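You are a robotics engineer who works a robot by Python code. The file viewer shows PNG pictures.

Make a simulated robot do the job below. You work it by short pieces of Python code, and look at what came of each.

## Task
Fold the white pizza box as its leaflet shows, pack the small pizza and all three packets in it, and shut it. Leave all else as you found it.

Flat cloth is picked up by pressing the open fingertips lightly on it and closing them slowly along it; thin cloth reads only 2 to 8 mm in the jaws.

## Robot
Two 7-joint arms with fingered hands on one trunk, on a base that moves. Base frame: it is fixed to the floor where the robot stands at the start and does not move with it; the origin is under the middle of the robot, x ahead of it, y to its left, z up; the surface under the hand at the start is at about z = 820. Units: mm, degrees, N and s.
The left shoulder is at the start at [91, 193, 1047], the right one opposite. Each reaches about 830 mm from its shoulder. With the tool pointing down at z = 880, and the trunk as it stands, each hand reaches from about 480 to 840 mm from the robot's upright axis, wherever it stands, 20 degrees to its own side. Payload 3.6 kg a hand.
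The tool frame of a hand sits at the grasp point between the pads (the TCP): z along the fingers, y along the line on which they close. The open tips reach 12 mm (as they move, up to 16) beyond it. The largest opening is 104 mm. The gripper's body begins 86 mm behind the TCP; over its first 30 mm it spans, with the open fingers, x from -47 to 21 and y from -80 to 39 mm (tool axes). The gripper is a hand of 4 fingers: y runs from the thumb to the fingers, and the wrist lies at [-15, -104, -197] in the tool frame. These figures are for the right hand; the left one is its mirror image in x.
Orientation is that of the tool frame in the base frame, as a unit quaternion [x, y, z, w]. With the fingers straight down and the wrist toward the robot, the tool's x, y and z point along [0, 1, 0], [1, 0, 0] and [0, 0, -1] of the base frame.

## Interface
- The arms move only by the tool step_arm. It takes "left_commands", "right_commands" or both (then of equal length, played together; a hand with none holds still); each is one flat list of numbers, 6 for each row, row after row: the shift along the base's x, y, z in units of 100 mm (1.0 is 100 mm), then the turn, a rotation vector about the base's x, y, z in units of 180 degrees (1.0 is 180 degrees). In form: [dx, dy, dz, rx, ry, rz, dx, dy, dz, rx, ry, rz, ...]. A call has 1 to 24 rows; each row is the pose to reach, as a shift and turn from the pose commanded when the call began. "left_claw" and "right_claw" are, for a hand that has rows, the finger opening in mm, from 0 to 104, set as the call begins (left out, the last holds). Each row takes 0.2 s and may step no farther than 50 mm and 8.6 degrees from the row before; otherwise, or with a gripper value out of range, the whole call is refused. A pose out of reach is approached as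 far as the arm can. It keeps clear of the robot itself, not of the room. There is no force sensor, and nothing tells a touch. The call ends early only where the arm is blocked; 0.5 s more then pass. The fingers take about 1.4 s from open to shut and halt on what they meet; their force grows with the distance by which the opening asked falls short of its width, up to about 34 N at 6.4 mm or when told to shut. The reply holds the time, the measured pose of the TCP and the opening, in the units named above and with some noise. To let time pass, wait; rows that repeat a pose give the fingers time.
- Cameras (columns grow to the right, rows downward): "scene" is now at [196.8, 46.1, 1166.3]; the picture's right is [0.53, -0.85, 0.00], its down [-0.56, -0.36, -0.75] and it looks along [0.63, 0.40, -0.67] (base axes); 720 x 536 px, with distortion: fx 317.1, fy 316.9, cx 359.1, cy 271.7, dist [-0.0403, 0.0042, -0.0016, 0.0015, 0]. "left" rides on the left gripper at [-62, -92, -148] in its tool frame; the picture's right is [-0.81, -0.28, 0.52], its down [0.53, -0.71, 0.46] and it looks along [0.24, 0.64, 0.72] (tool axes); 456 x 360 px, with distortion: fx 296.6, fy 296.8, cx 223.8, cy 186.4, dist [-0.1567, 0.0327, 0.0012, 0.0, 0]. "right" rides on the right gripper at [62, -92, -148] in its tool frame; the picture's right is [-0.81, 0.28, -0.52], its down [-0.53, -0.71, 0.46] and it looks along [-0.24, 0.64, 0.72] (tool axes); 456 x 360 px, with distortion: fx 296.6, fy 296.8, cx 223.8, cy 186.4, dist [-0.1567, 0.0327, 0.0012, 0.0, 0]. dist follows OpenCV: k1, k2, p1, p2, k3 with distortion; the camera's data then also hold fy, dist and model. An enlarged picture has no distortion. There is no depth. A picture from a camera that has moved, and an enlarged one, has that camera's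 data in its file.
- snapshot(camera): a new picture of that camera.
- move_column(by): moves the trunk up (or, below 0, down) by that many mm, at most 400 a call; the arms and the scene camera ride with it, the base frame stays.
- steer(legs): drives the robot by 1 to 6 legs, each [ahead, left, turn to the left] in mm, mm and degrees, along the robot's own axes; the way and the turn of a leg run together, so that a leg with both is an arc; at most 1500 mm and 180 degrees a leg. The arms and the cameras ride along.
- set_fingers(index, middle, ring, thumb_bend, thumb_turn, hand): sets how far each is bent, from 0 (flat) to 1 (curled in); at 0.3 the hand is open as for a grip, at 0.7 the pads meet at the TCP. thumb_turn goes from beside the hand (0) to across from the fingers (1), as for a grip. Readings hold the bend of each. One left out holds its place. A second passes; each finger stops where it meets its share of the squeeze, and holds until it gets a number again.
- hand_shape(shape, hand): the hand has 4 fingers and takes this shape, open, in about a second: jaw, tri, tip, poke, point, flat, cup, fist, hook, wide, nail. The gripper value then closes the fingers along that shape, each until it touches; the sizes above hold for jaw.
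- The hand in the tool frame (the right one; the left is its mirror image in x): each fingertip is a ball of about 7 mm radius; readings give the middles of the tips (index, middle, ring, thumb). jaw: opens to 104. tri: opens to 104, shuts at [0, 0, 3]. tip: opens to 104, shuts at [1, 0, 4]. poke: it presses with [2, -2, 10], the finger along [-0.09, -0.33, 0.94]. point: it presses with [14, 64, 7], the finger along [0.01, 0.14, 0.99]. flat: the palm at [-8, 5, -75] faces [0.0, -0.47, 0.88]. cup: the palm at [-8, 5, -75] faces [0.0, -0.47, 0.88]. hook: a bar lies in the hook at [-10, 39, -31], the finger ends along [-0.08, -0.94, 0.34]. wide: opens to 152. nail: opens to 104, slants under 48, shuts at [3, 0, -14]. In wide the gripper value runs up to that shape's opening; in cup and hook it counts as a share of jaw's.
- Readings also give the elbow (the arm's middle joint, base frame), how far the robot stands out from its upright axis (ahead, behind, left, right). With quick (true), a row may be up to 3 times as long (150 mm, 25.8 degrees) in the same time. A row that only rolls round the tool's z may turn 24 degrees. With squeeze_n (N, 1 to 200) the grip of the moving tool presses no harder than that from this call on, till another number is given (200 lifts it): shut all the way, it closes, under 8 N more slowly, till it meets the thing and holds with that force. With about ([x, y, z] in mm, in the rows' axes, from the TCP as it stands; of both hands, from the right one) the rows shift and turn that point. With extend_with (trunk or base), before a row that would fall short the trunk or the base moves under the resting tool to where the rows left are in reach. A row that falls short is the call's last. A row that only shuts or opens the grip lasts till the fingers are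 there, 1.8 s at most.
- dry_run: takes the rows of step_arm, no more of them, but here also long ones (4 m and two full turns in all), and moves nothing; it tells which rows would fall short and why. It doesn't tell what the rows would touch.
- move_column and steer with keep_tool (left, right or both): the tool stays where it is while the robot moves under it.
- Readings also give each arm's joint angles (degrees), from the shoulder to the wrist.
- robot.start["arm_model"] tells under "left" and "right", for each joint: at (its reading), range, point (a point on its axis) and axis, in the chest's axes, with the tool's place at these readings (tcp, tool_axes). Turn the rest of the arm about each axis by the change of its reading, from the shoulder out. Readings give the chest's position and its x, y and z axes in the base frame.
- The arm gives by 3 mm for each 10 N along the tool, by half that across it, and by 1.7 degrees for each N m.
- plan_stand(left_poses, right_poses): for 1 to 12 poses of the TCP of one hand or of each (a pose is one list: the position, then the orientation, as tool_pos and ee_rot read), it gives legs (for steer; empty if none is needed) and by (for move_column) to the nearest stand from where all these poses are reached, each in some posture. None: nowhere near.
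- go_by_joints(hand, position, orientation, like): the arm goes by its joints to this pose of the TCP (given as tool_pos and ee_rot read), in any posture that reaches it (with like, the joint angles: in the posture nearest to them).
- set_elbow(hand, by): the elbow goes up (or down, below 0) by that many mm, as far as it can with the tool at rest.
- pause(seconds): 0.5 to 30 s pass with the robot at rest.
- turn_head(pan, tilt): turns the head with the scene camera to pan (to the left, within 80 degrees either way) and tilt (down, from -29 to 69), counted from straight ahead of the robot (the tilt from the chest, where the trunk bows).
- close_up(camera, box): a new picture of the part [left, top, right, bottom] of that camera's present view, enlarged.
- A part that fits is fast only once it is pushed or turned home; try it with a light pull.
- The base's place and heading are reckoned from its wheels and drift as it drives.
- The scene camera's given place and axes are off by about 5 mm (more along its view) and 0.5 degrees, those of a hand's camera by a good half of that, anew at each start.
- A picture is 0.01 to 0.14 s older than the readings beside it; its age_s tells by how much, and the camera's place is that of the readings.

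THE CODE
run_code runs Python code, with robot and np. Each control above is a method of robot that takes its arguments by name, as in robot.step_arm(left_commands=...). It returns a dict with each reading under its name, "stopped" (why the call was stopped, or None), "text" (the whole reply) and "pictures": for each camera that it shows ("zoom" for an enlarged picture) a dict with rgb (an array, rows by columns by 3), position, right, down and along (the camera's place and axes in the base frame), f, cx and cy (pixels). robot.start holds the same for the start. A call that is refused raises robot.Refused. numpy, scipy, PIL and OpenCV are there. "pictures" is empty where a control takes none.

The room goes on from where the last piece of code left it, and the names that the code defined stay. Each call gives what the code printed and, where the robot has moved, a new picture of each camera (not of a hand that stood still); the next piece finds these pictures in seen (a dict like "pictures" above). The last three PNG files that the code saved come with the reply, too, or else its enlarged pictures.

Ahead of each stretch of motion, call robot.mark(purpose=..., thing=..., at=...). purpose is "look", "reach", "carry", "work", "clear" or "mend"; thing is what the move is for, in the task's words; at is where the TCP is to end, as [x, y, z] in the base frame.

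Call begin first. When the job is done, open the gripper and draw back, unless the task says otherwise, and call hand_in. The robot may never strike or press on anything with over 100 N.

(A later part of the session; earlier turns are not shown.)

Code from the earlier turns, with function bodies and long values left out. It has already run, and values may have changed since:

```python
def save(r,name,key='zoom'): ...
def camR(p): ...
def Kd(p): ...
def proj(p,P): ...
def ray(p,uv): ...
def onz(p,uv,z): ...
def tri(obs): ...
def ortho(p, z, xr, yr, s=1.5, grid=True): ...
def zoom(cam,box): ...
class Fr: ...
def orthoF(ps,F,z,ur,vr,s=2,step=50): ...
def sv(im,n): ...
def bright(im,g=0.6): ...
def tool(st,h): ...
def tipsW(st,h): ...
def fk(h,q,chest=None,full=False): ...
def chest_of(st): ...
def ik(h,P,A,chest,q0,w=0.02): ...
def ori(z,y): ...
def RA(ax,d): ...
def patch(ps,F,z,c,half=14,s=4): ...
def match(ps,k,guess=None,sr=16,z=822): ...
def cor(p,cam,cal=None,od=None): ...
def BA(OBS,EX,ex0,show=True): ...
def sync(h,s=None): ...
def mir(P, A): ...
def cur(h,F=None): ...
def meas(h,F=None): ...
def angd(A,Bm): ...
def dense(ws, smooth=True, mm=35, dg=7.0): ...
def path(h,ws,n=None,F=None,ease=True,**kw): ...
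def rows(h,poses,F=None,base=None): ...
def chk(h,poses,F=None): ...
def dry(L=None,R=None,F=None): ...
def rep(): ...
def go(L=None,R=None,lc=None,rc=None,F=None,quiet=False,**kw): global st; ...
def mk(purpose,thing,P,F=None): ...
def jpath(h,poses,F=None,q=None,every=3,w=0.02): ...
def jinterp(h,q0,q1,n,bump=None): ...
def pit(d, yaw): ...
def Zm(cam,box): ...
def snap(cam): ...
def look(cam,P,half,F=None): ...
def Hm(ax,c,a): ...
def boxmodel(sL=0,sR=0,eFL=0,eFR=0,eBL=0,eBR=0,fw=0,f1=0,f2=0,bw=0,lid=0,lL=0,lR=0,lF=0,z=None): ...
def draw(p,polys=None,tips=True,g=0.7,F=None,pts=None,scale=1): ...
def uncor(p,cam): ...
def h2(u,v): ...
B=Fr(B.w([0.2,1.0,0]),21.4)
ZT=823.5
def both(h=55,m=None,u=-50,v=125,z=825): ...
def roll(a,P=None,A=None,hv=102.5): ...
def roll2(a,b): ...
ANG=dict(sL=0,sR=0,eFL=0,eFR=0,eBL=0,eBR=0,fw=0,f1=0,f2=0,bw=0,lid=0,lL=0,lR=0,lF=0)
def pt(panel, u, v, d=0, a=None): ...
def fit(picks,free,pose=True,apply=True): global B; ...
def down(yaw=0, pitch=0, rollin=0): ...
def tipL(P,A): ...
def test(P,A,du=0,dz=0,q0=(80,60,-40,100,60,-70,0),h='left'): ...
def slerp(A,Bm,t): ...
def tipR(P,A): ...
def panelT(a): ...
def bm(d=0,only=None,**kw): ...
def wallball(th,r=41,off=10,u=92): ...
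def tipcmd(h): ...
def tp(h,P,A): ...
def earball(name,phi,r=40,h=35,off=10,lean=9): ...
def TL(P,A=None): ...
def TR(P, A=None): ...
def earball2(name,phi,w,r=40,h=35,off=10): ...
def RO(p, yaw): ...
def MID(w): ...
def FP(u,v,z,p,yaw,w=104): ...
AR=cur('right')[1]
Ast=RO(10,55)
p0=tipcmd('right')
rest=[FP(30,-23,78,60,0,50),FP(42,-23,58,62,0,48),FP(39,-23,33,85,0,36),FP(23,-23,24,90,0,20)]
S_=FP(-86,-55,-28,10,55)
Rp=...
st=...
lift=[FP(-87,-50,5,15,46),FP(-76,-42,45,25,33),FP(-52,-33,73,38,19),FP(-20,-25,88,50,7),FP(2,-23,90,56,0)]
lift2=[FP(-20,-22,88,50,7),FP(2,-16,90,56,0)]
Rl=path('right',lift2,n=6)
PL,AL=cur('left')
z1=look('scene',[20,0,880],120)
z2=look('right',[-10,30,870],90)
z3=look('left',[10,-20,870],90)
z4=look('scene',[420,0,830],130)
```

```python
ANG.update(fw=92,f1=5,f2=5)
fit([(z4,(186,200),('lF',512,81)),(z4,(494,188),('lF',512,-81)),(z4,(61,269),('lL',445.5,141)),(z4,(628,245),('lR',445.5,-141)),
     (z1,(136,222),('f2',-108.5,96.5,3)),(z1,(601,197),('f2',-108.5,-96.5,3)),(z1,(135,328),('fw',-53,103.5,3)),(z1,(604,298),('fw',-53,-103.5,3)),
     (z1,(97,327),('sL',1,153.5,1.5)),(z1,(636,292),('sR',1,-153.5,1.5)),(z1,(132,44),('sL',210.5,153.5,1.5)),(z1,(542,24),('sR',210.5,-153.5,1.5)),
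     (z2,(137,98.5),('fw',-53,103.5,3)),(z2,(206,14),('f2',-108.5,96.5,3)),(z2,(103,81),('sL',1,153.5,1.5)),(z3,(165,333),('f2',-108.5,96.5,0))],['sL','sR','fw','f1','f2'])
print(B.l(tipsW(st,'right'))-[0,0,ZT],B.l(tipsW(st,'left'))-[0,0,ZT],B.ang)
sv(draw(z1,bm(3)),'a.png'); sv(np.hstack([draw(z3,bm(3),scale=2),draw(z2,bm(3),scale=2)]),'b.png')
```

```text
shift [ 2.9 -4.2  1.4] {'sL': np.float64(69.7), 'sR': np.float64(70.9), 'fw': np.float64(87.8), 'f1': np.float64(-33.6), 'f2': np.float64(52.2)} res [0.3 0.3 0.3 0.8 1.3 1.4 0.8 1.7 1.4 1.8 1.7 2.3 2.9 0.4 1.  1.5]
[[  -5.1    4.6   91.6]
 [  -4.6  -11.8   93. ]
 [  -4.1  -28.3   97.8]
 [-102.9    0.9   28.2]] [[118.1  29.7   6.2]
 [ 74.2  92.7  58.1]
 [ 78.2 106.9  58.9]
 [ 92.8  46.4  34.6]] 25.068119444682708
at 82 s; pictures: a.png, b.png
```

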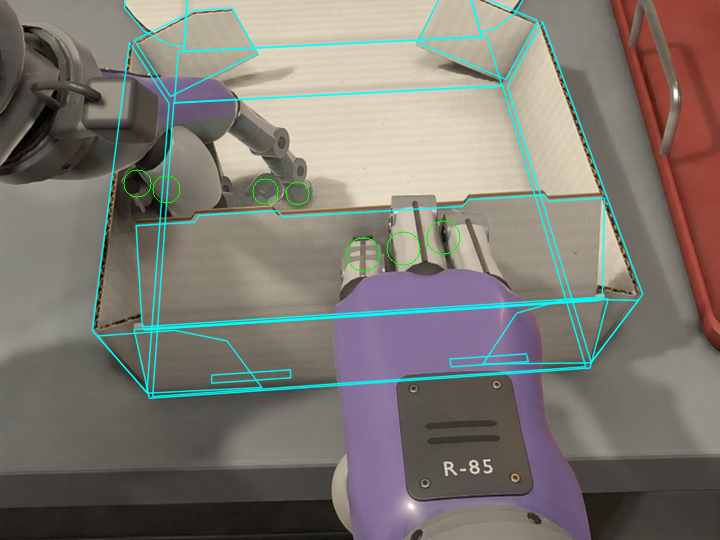

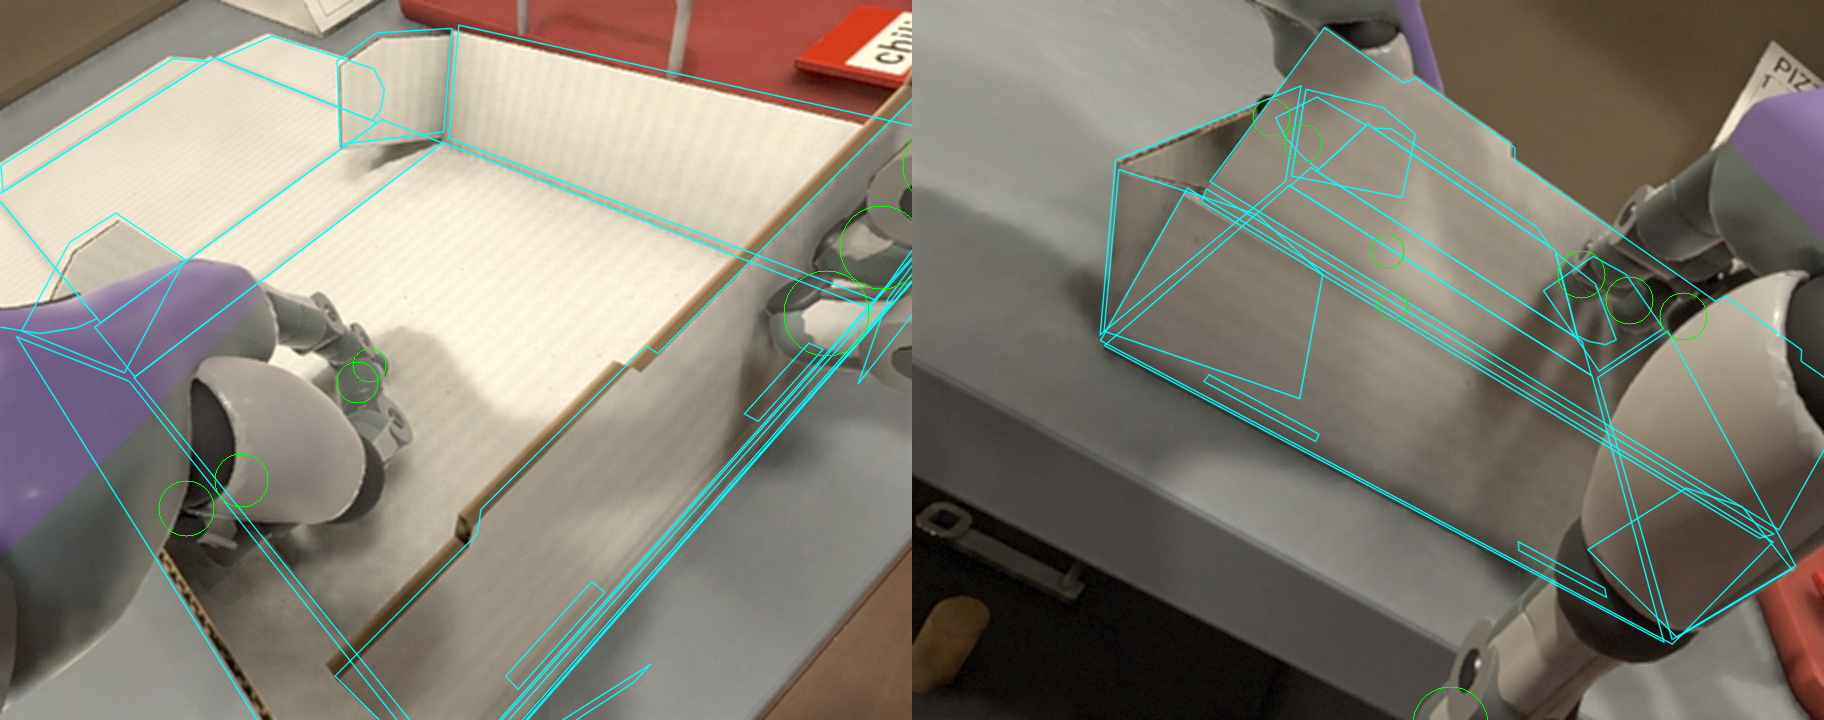

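```python
ANG.update(f1=8,f2=7,eFL=90,eFR=90)
V0=-11
seq=[(2,93,57,90),(10,92,58,75),(18,90,59,60),(25,86,60,60),(31,81,60,60),(36,74,60,60)]
Rl=[FP(u,V0,z,p,0,w) for u,z,p,w in seq]
rest=[FP(42,V0,58,62,0,48),FP(39,V0,33,85,0,36),FP(23,V0,24,90,0,20),FP(16,V0,24,90,0,10)]
print(chk('right',Rl)); dry(None,Rl+rest)
mk('work','white pizza box: inner front wall',Rl[-1][0])
go(None,Rl,rc=60)
print(B.l(tipsW(st,'right'))-[0,0,ZT])
z1=look('scene',[20,0,870],120); z2=look('right',[10,70,870],60); z3=look('left',[20,20,870],80)
sv(draw(z1,bm(3,fw=92,f1=35,f2=30)),'a.png')
sv(np.hstack([draw(z3,scale=2,tips=False),draw(z2,scale=2,tips=False)]),'b.png')
```

```text
[14.4  1.7]
every row is in reach
right fingertips at the last pose, as now bent (base frame): [[401.0, 333.0, 849.0], [410.0, 319.0, 849.0], [419.0, 306.0, 853.0], [298.0, 279.0, 851.0]]
left P [ 68.5  69.7 831.2] err [2.8 2.5 4.8] 0.7 w 95.9 q [ 74  29 -40  98  50 -76  30] el [-184.  358.  934.]
right P [ -0.5   0.5 888.6] err [-2.2  0.5  6.3] 0.9 w 55.3 q [  47   12  -44  132  156   82 -142] el [-331. -198.  831.]
[[ 29.2   5.7  79. ]
 [ 33.5 -10.6  80.3]
 [ 32.3 -27.6  84.4]
 [-30.4   0.3  43.6]]
at 84 s; pictures: scene, right, left, a.png, b.png
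```

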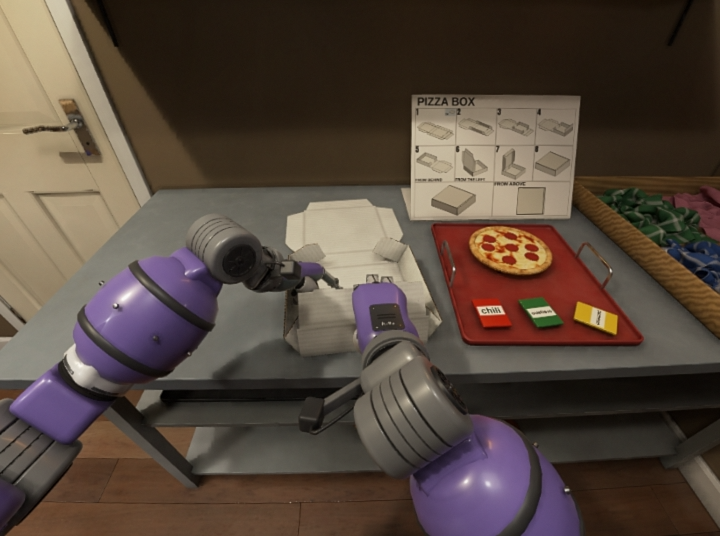

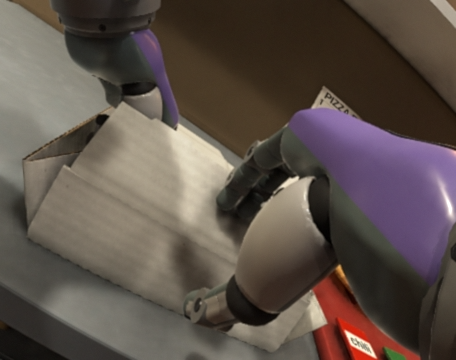

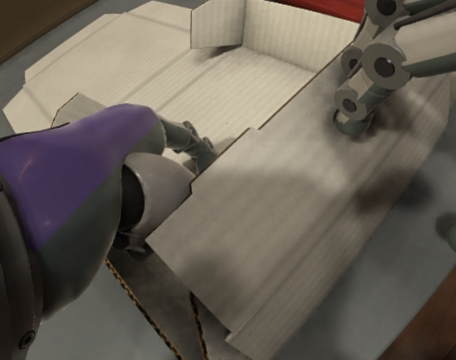

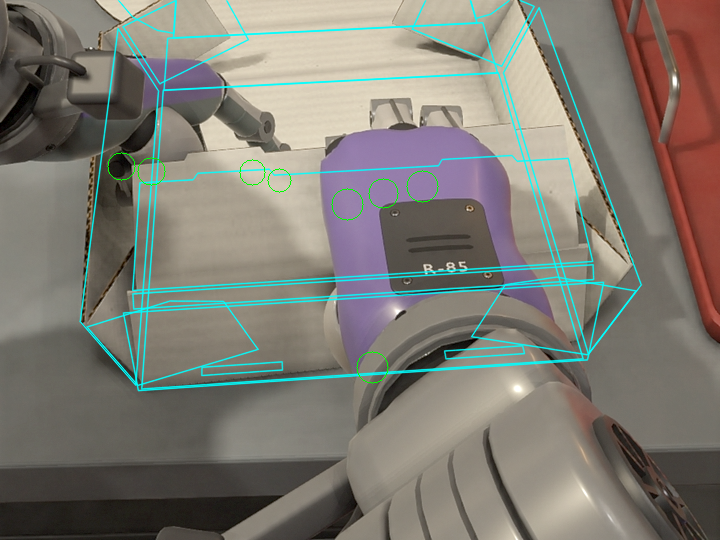

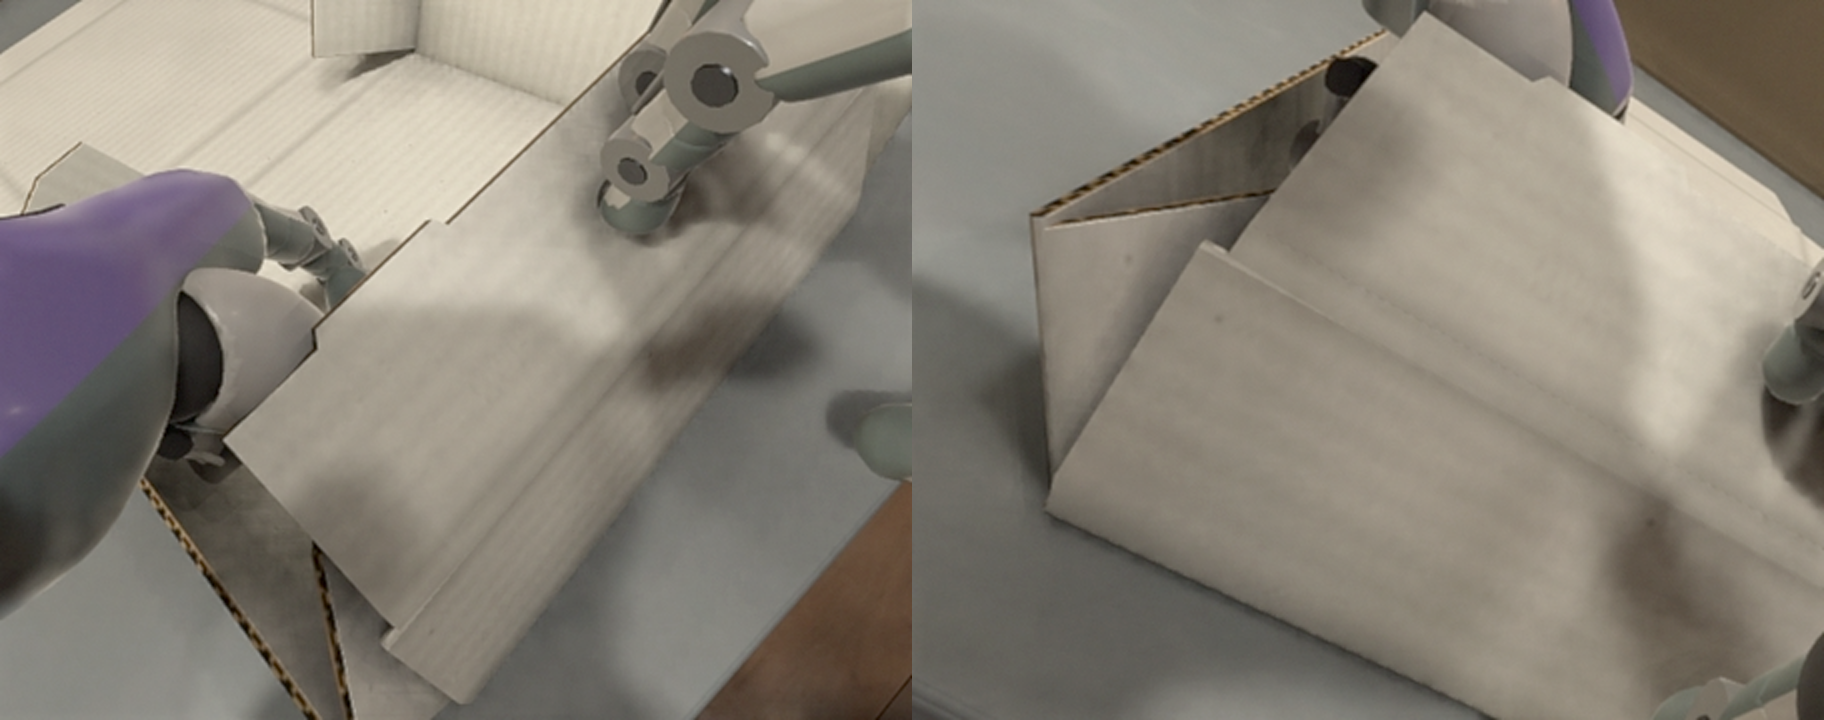

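```python
z4=look('scene',[420,0,830],130); z5=look('scene',[20,-100,860],50); z6=look('scene',[20,100,860],50)
sv(draw(z4,tips=False),'a.png'); sv(np.hstack([draw(z6,tips=False),draw(z5,tips=False)]),'b.png')
z7=snap('right'); z8=snap('left'); sv(np.hstack([draw(z8,scale=2),draw(z7,scale=2)]),'c.png')
```

```text
at 84 s; pictures: a.png, b.png, c.png
```

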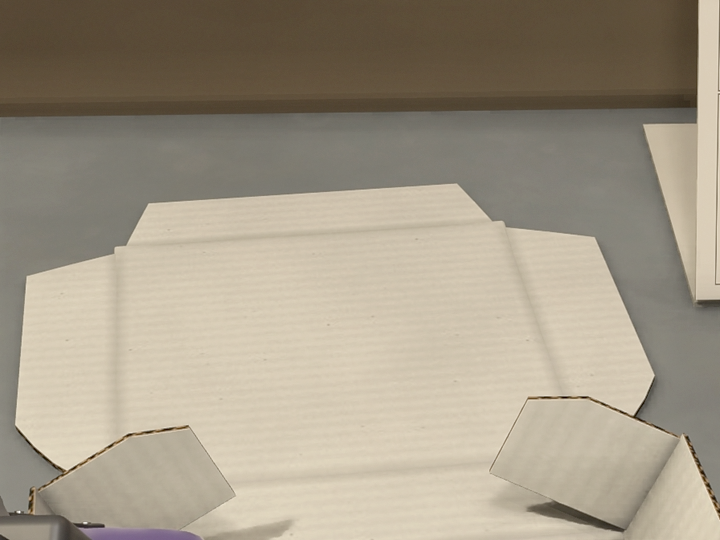

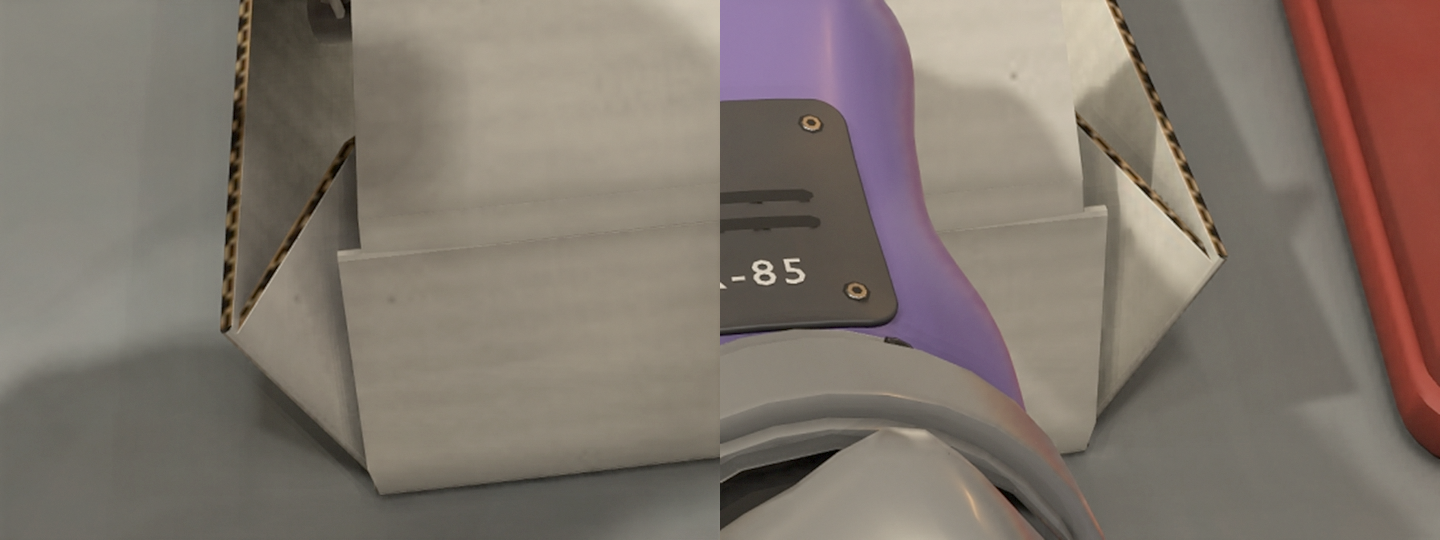

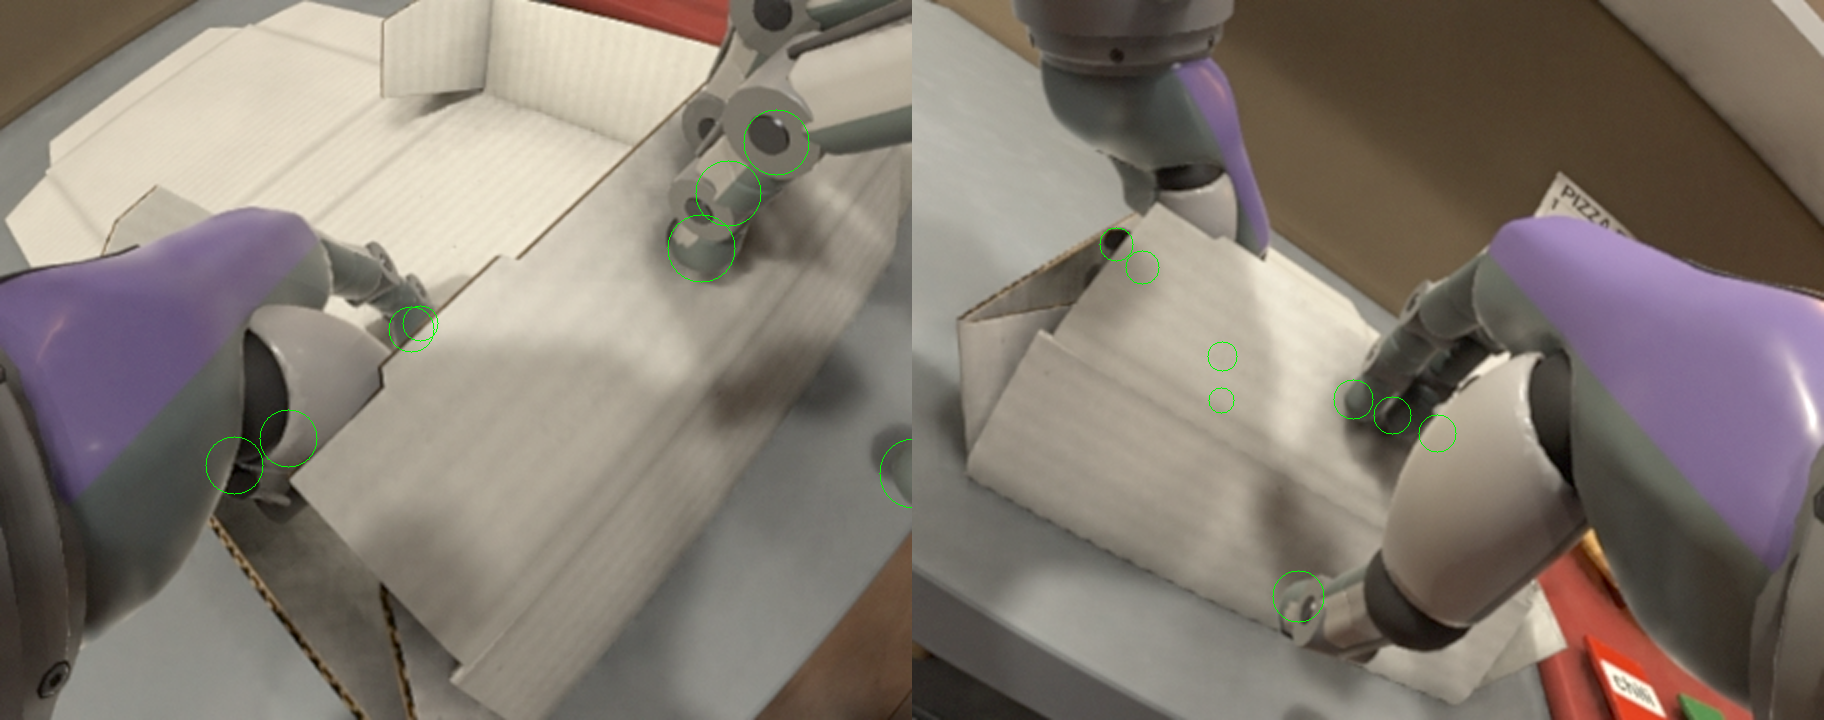

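```python
ANG.update(fw=110,f1=15,f2=12,eFL=140,eFR=140)
fit([(z4,(149,204),('lF',512,81)),(z4,(458,184),('lF',512,-81)),(z4,(27,276),('lL',445.5,141)),(z4,(595,238),('lR',445.5,-141)),(z4,(684,435),('sR',210.5,-153.5,1.5)),
     (z6,(227,331),('sL',1,153.5,1.5)),(z5,(502,255),('sR',1,-153.5,1.5)),(z6,(338,261),('fw',-53,103.5,3)),(z5,(388,216),('fw',-53,-103.5,3)),
     (z2,((1204-912)/2,122),('fw',-53,103.5,3)),(z2,((1421-912)/2,6),('f2',-108.5,96.5,3)),(z2,((1035-912)/2,107),('sL',1,153.5,1.5)),(z3,(112,219.5),('f2',-108.5,96.5,3)),(z3,(191,322),('fw',-53,103.5,3)),
     (z1,(562,127),('f2',-108.5,-96.5,3))],['sL','sR','fw','f2'])
print(B.l(tipsW(st,'right'))-[0,0,ZT],B.l(tipsW(st,'left'))-[0,0,ZT],B.ang)
print(pt('f2',-108.5,96.5)-[0,0,ZT],pt('f2',-59.5,96.5)-[0,0,ZT],pt('fw',-53,96.5)-[0,0,ZT])
sv(np.hstack([draw(z3,bm(3),scale=2),draw(z2,bm(3),scale=2)]),'b.png')
```

```text
shift [ 4.7 -1.6  3.1] {'sL': np.float64(67.7), 'sR': np.float64(70.8), 'fw': np.float64(103.8), 'f2': np.float64(15.9)} res [0.4 0.5 0.8 0.7 1.  0.9 1.2 0.4 2.2 2.6 1.2 1.2 4.1 2.9 2.5]
[[ 24.9   6.   79. ]
 [ 28.3 -10.5  80.3]
 [ 26.2 -27.4  84.4]
 [-34.9   3.8  43.6]] [[117.6  30.3   5.7]
 [ 77.2  92.5  59.6]
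 [ 81.9 106.5  60.3]
 [ 93.2  44.7  37.8]] 28.12918735500321
[50.5 96.5 91.5] [16.  96.5 56.6] [13.  96.5 51.1]
at 84 s; pictures: b.png
```

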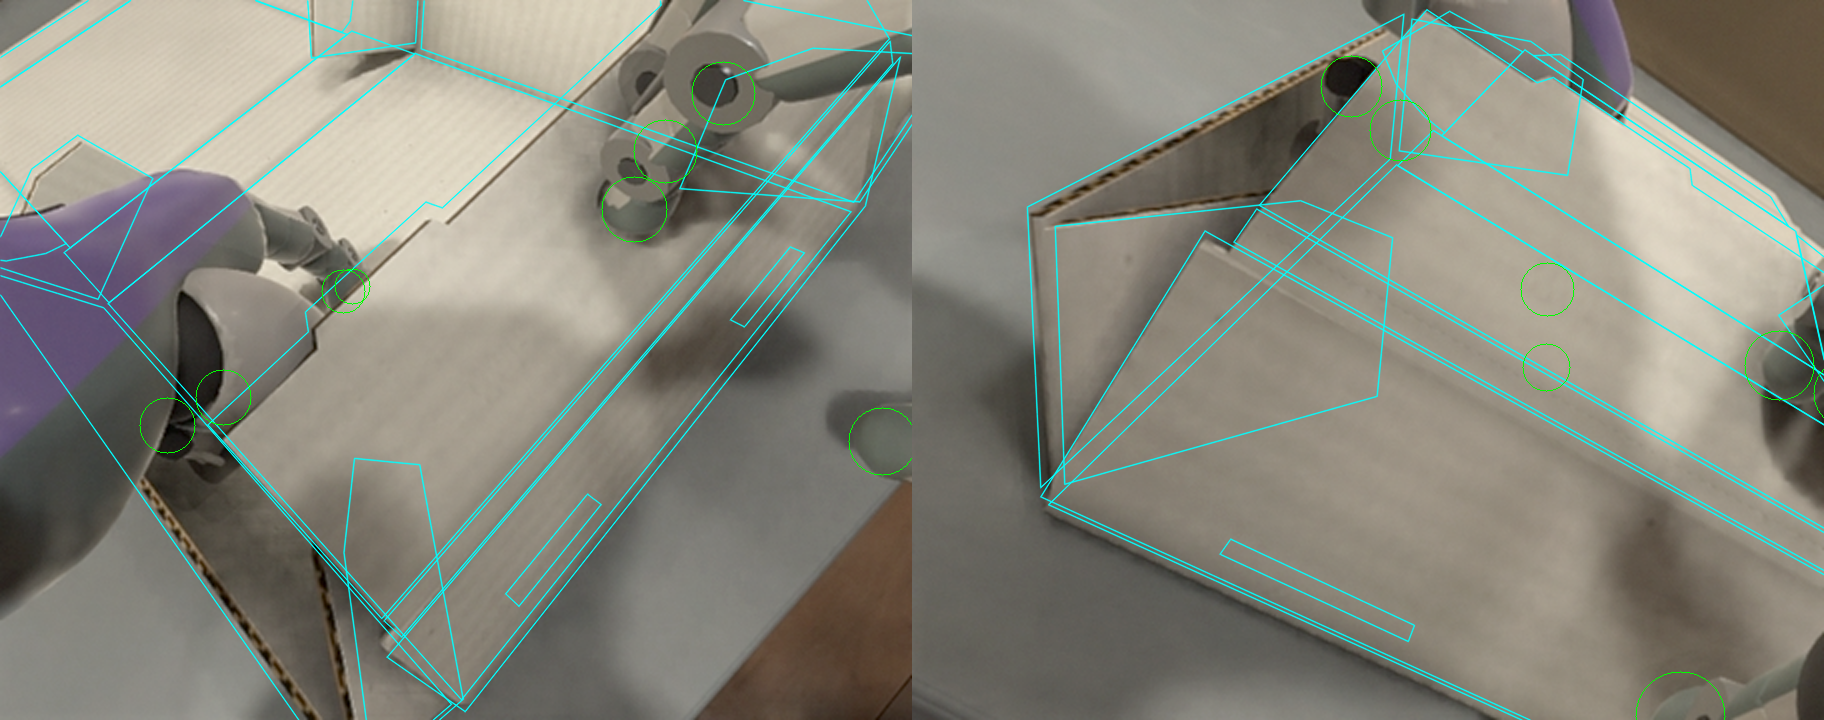

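```python
tl=tipcmd('left'); AL=cur('left')[1]; print(tl,cur('right')[0])
tl2=np.array([117.,29.5,tl[2]])
AH2=down(72,-18,0)
Lp=[tp('left',tl+(tl2-tl)*x,slerp(AL,AH2,x)) for x in np.linspace(0,1,10)[1:]]
Rp=path('right',[FP(26,V0,84,60,0,58),FP(34,V0,91,60,0,58)],n=9)
nxt=[FP(44,V0,82,59,0,58),FP(51,V0,72,58,0,58),FP(46,V0,61,62,0,50),FP(45,V0,48,72,0,43),FP(40,V0,33,86,0,36),FP(16,V0,24,90,0,10)]
print(chk('left',Lp)); dry(Lp+[Lp[-1]]*6,Rp+nxt)
```

```text
[114.7  24.9 824.5] [ -2.9   1.8 882.3]
[6.6 5.8]
right hand would fall short: row 14, 15 (row 14: joint 5, 7 at its end (1 is at the shoulder); short by 3.0 mm and 4.0 degrees; another posture of the arm reaches the last pose; with extend_with the robot looks for a place from which the rows are in reach)
left fingertips at the last pose, as now bent (base frame): [[443.0, 386.0, 825.0], [424.0, 435.0, 900.0], [433.0, 446.0, 906.0], [424.0, 396.0, 861.0]]
right fingertips at the last pose, as now bent (base frame): [[385.0, 327.0, 849.0], [396.0, 313.0, 849.0], [404.0, 298.0, 853.0], [324.0, 287.0, 850.0]]
at 84 s; pictures: scene
```

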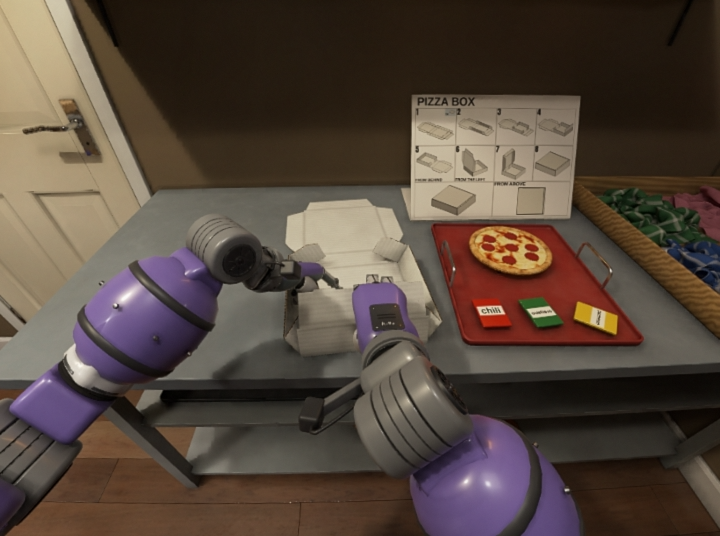

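```python
nxt=[FP(44,V0,82,59,0,58),FP(51,V0,72,58,0,58),FP(46,V0,61,62,0,50),FP(45,V0,48,68,0,43),FP(41,V0,35,74,0,38),FP(16,V0,28,74,0,10)]
dry(Lp+[Lp[-1]]*6,Rp+nxt)
mk('mend','white pizza box: inner front wall',Rp[-1][0])
go(Lp,Rp)
print(B.l(tipsW(st,'right'))-[0,0,ZT],B.l(tipsW(st,'left'))[0]-[0,0,ZT])
z1=look('scene',[20,0,870],120); z2=look('right',[10,70,870],60); z3=look('left',[20,40,870],80); z4=look('scene',[420,0,830],130)
sv(np.hstack([draw(z1,bm(3)),draw(z4,bm())]),'a.png')
sv(np.hstack([draw(z3,scale=2),draw(z2,bm(3),scale=2)]),'b.png')
```

```text
every row is in reach
left fingertips at the last pose, as now bent (base frame): [[443.0, 386.0, 825.0], [424.0, 435.0, 900.0], [433.0, 446.0, 906.0], [424.0, 396.0, 861.0]]
right fingertips at the last pose, as now bent (base frame): [[384.0, 326.0, 859.0], [395.0, 313.0, 860.0], [402.0, 297.0, 864.0], [325.0, 288.0, 840.0]]
left P [112.2  89.1 848.4] err [ 0.4 -1.7  4.4] 1.0 w 95.9 q [ 95  20 -51  69  65 -88 -27] el [-105.  310. 1002.]
right P [ -0.4  -0.3 901.6] err [-0.9 -0.3  1.8] 0.2 w 57.8 q [  49   13  -42  133  163   83 -145] el [-335. -186.  836.]
[[ 30.7   5.1  91.5]
 [ 33.7 -11.5  92.9]
 [ 32.5 -28.5  96.9]
 [-31.1  -0.5  55.9]] [116.7  29.3   6.3]
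at 87 s; pictures: scene, right, left, a.png, b.png
```

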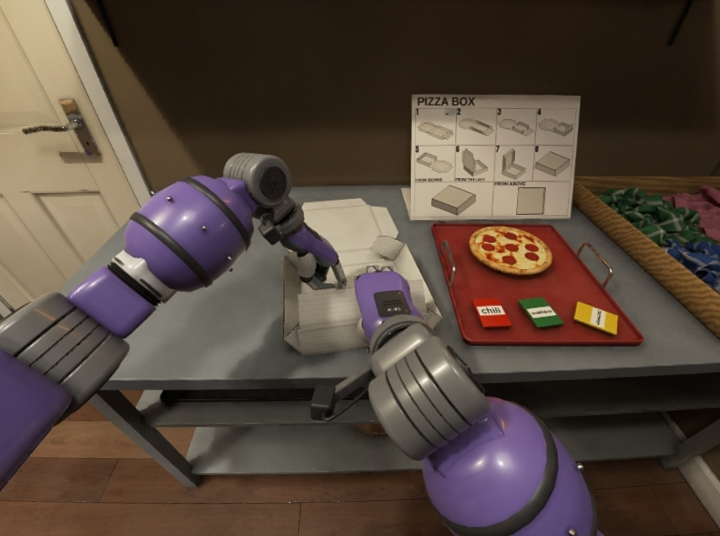

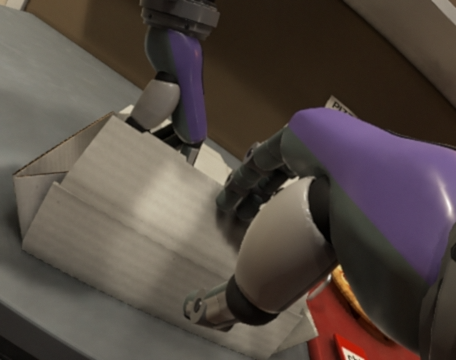

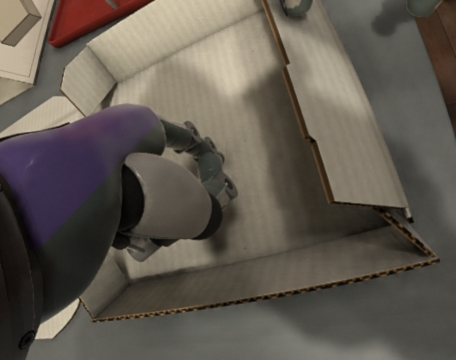

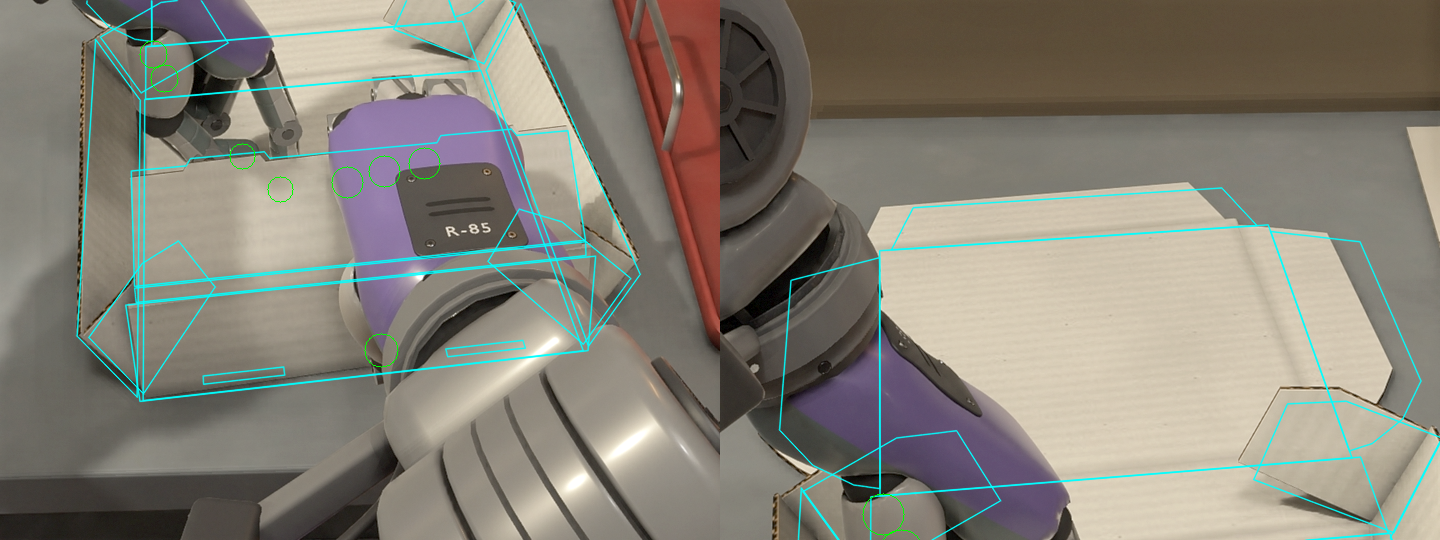

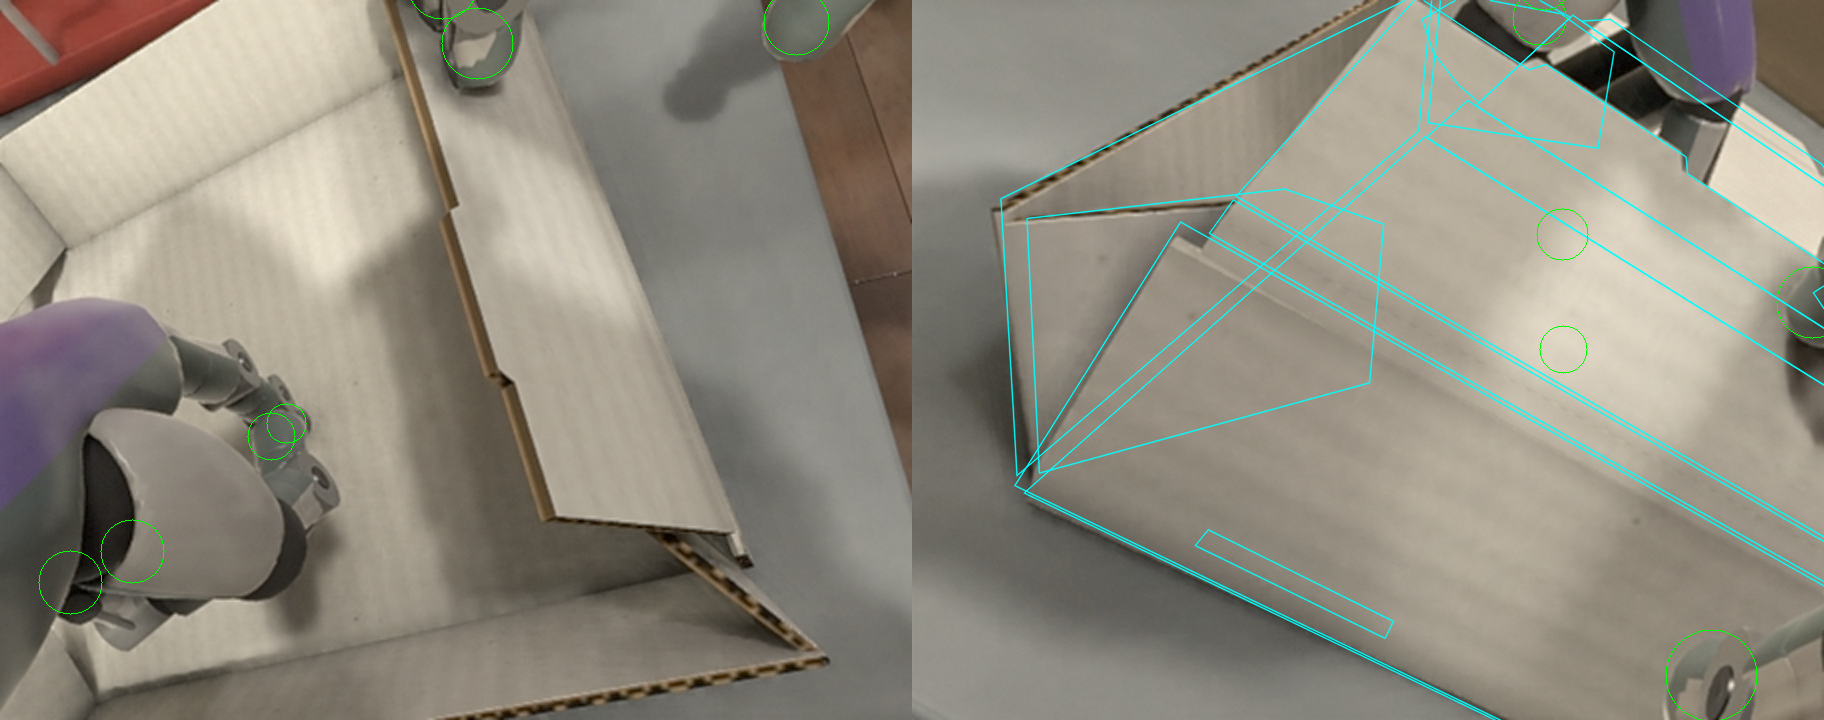

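```python
fit([(z4,(160,207),('lF',512,81)),(z4,(468,183),('lF',512,-81)),(z4,(606,233),('lR',445.5,-141)),
     (z1,(83,41),('sL',210.5,153.5,1.5)),(z1,(80,334),('sL',1,153.5,1.5)),(z1,(637,258),('sR',1,-153.5,1.5)),
     (z2,((1170-912)/2,123),('fw',-53,103.5,3)),(z2,((995-912)/2,105),('sL',1,153.5,1.5)),(z3,(276,258),('f2',-108.5,96.5,3)),(z3,(375,282),('fw',-53,103.5,3)),(z3,(413,330),('sL',1,153.5,1.5)),
     (z1,(565,126),('f2',-108.5,-96.5,3)),(z1,(131,177),('f2',-108.5,96.5,3))],['sL','sR','fw','f2'])
print(B.ang,B.o,B.l([*st['robot x, y, heading'][:2],0]))
V0=35
test_seq=[FP(0,0,98,56,-3,58),FP(-35,10,90,52,-3,58),FP(-75,V0,72,50,0,58),FP(-45,V0,85,52,0,58),FP(-5,V0,96,56,0,58),FP(30,V0,86,60,0,58),FP(46,V0,63,62,0,50),FP(45,V0,48,68,0,43),FP(41,V0,35,74,0,38),FP(16,V0,28,74,0,10),FP(16,V0,28,88,0,10)]
dry(None,test_seq)
ch=chest_of(st)
q=np.array([80,45,-45,110,60,-80,35.])
for P,A in test_seq[2:]:
    q,e,er=ik('right',B.w(P),B.R@A,ch,q,0.02); print(q.round(),round(e,1),B.l(fk('right',q,ch,True)[2][3]).round())
```

```text
shift [ 4.4 -0.3  2. ] {'sL': np.float64(65.8), 'sR': np.float64(67.3), 'fw': np.float64(100.2), 'f2': np.float64(10.5)} res [0.7 0.5 0.9 0.6 1.4 1.  4.1 2.5 1.1 3.6 0.6 1.5 2. ]
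30.087209768036782 [357.8 304.4   0. ] [-501.7  100.6    0. ]
every row is in reach
right fingertips at the last pose, as now bent (base frame): [[365.0, 369.0, 853.0], [376.0, 356.0, 854.0], [385.0, 341.0, 858.0], [305.0, 328.0, 852.0]]
[ 54.  27. -79. 142. -45. -90.  63.] 0.0 [-357. -235.  855.]
[ 58.  24. -73. 140. -36. -91.  60.] 0.0 [-331. -228.  862.]
[ 64.  21. -66. 136. -23. -92.  57.] 0.0 [-299. -218.  875.]
[ 67.  19. -62. 129. -15. -89.  56.] 0.0 [-282. -212.  883.]
[ 67.  19. -61. 124. -13. -85.  57.] 0.0 [-280. -210.  884.]
[ 68.  18. -59. 121.  -6. -88.  55.] 0.0 [-271. -205.  888.]
[ 69.  16. -57. 119.   0. -91.  53.] 0.0 [-264. -199.  891.]
[ 68.  17. -58. 121.  -1. -92.  53.] 0.0 [-271. -201.  887.]
[  73.   12.  -52.  114.   14. -101.   49.] 0.0 [-242. -180.  903.]
at 87 s; pictures: scene
```

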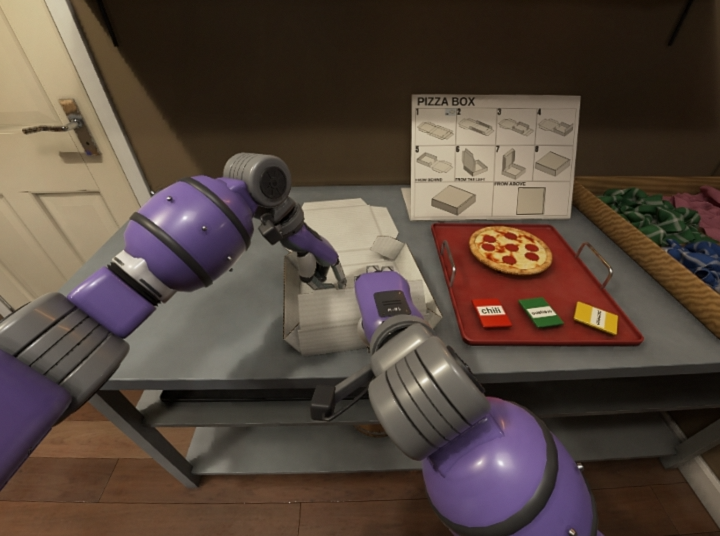

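```python
V0=42
Rp=path('right',[FP(0,0,99,56,-2,58),FP(-35,12,92,53,-1,58),FP(-62,26,80,51,0,58),FP(-76,V0,70,50,0,58)],n=10)
mk('mend','white pizza box: front wall',Rp[-1][0])
go(None,Rp)
AK=down(90,-22,0)
tl=tipcmd('left'); AL=cur('left')[1]
Lp=path('left',[tp('left',tl+[2,3,30],slerp(AL,AK,0.3)),tp('left',(118,48,ZT+62),AK)],n=5)
go(Lp,None)
st=robot.hand_shape(shape='jaw',hand='left')
print(st['left_fingertips'],B.l(tipsW(st,'left'))-[0,0,ZT])
z1=look('scene',[20,0,860],130); z3=look('left',[20,60,850],90); z4=look('scene',[420,0,830],130); z2=look('right',[0,90,860],70)
sv(np.hstack([draw(z1),draw(z4,bm())]),'a.png')
sv(np.hstack([draw(z3,scale=2),draw(z2,scale=2)]),'b.png')
```

```text
left P [110.8  85.9 848.3] err [ 0.4 -1.4  4.3] 0.8 w 95.9 q [ 95  20 -51  69  65 -88 -27] el [ -99.  314. 1002.]
right P [-106.1   53.9  874.6] err [0.3 0.9 1.4] 0.2 w 59.2 q [  30   17  -60  141  130   72 -134] el [-454. -167.  817.]
left P [131.6 105.9 909.1] err [-0.4 -0.5 -0. ] 0.5 w 0.0 q [106  17 -52  58  70 -98 -47] el [ -82.  293. 1057.]
right P [-105.3   52.6  873.9] err [ 1.1 -0.4  0.7] 0.2 w 59.2 q [  30   17  -60  141  130   72 -134] el [-454. -167.  817.]
[[-6.1, 59.2, 3.0], [11.2, 54.6, 3.7], [27.0, 52.5, 2.5], [-1.0, -55.1, 2.6]] [[125.9  52.1  60.4]
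 [143.2  56.8  61.5]
 [159.   58.4  63.5]
 [130.2 158.1 103.3]]
at 92 s; pictures: scene, right, left, a.png, b.png
```

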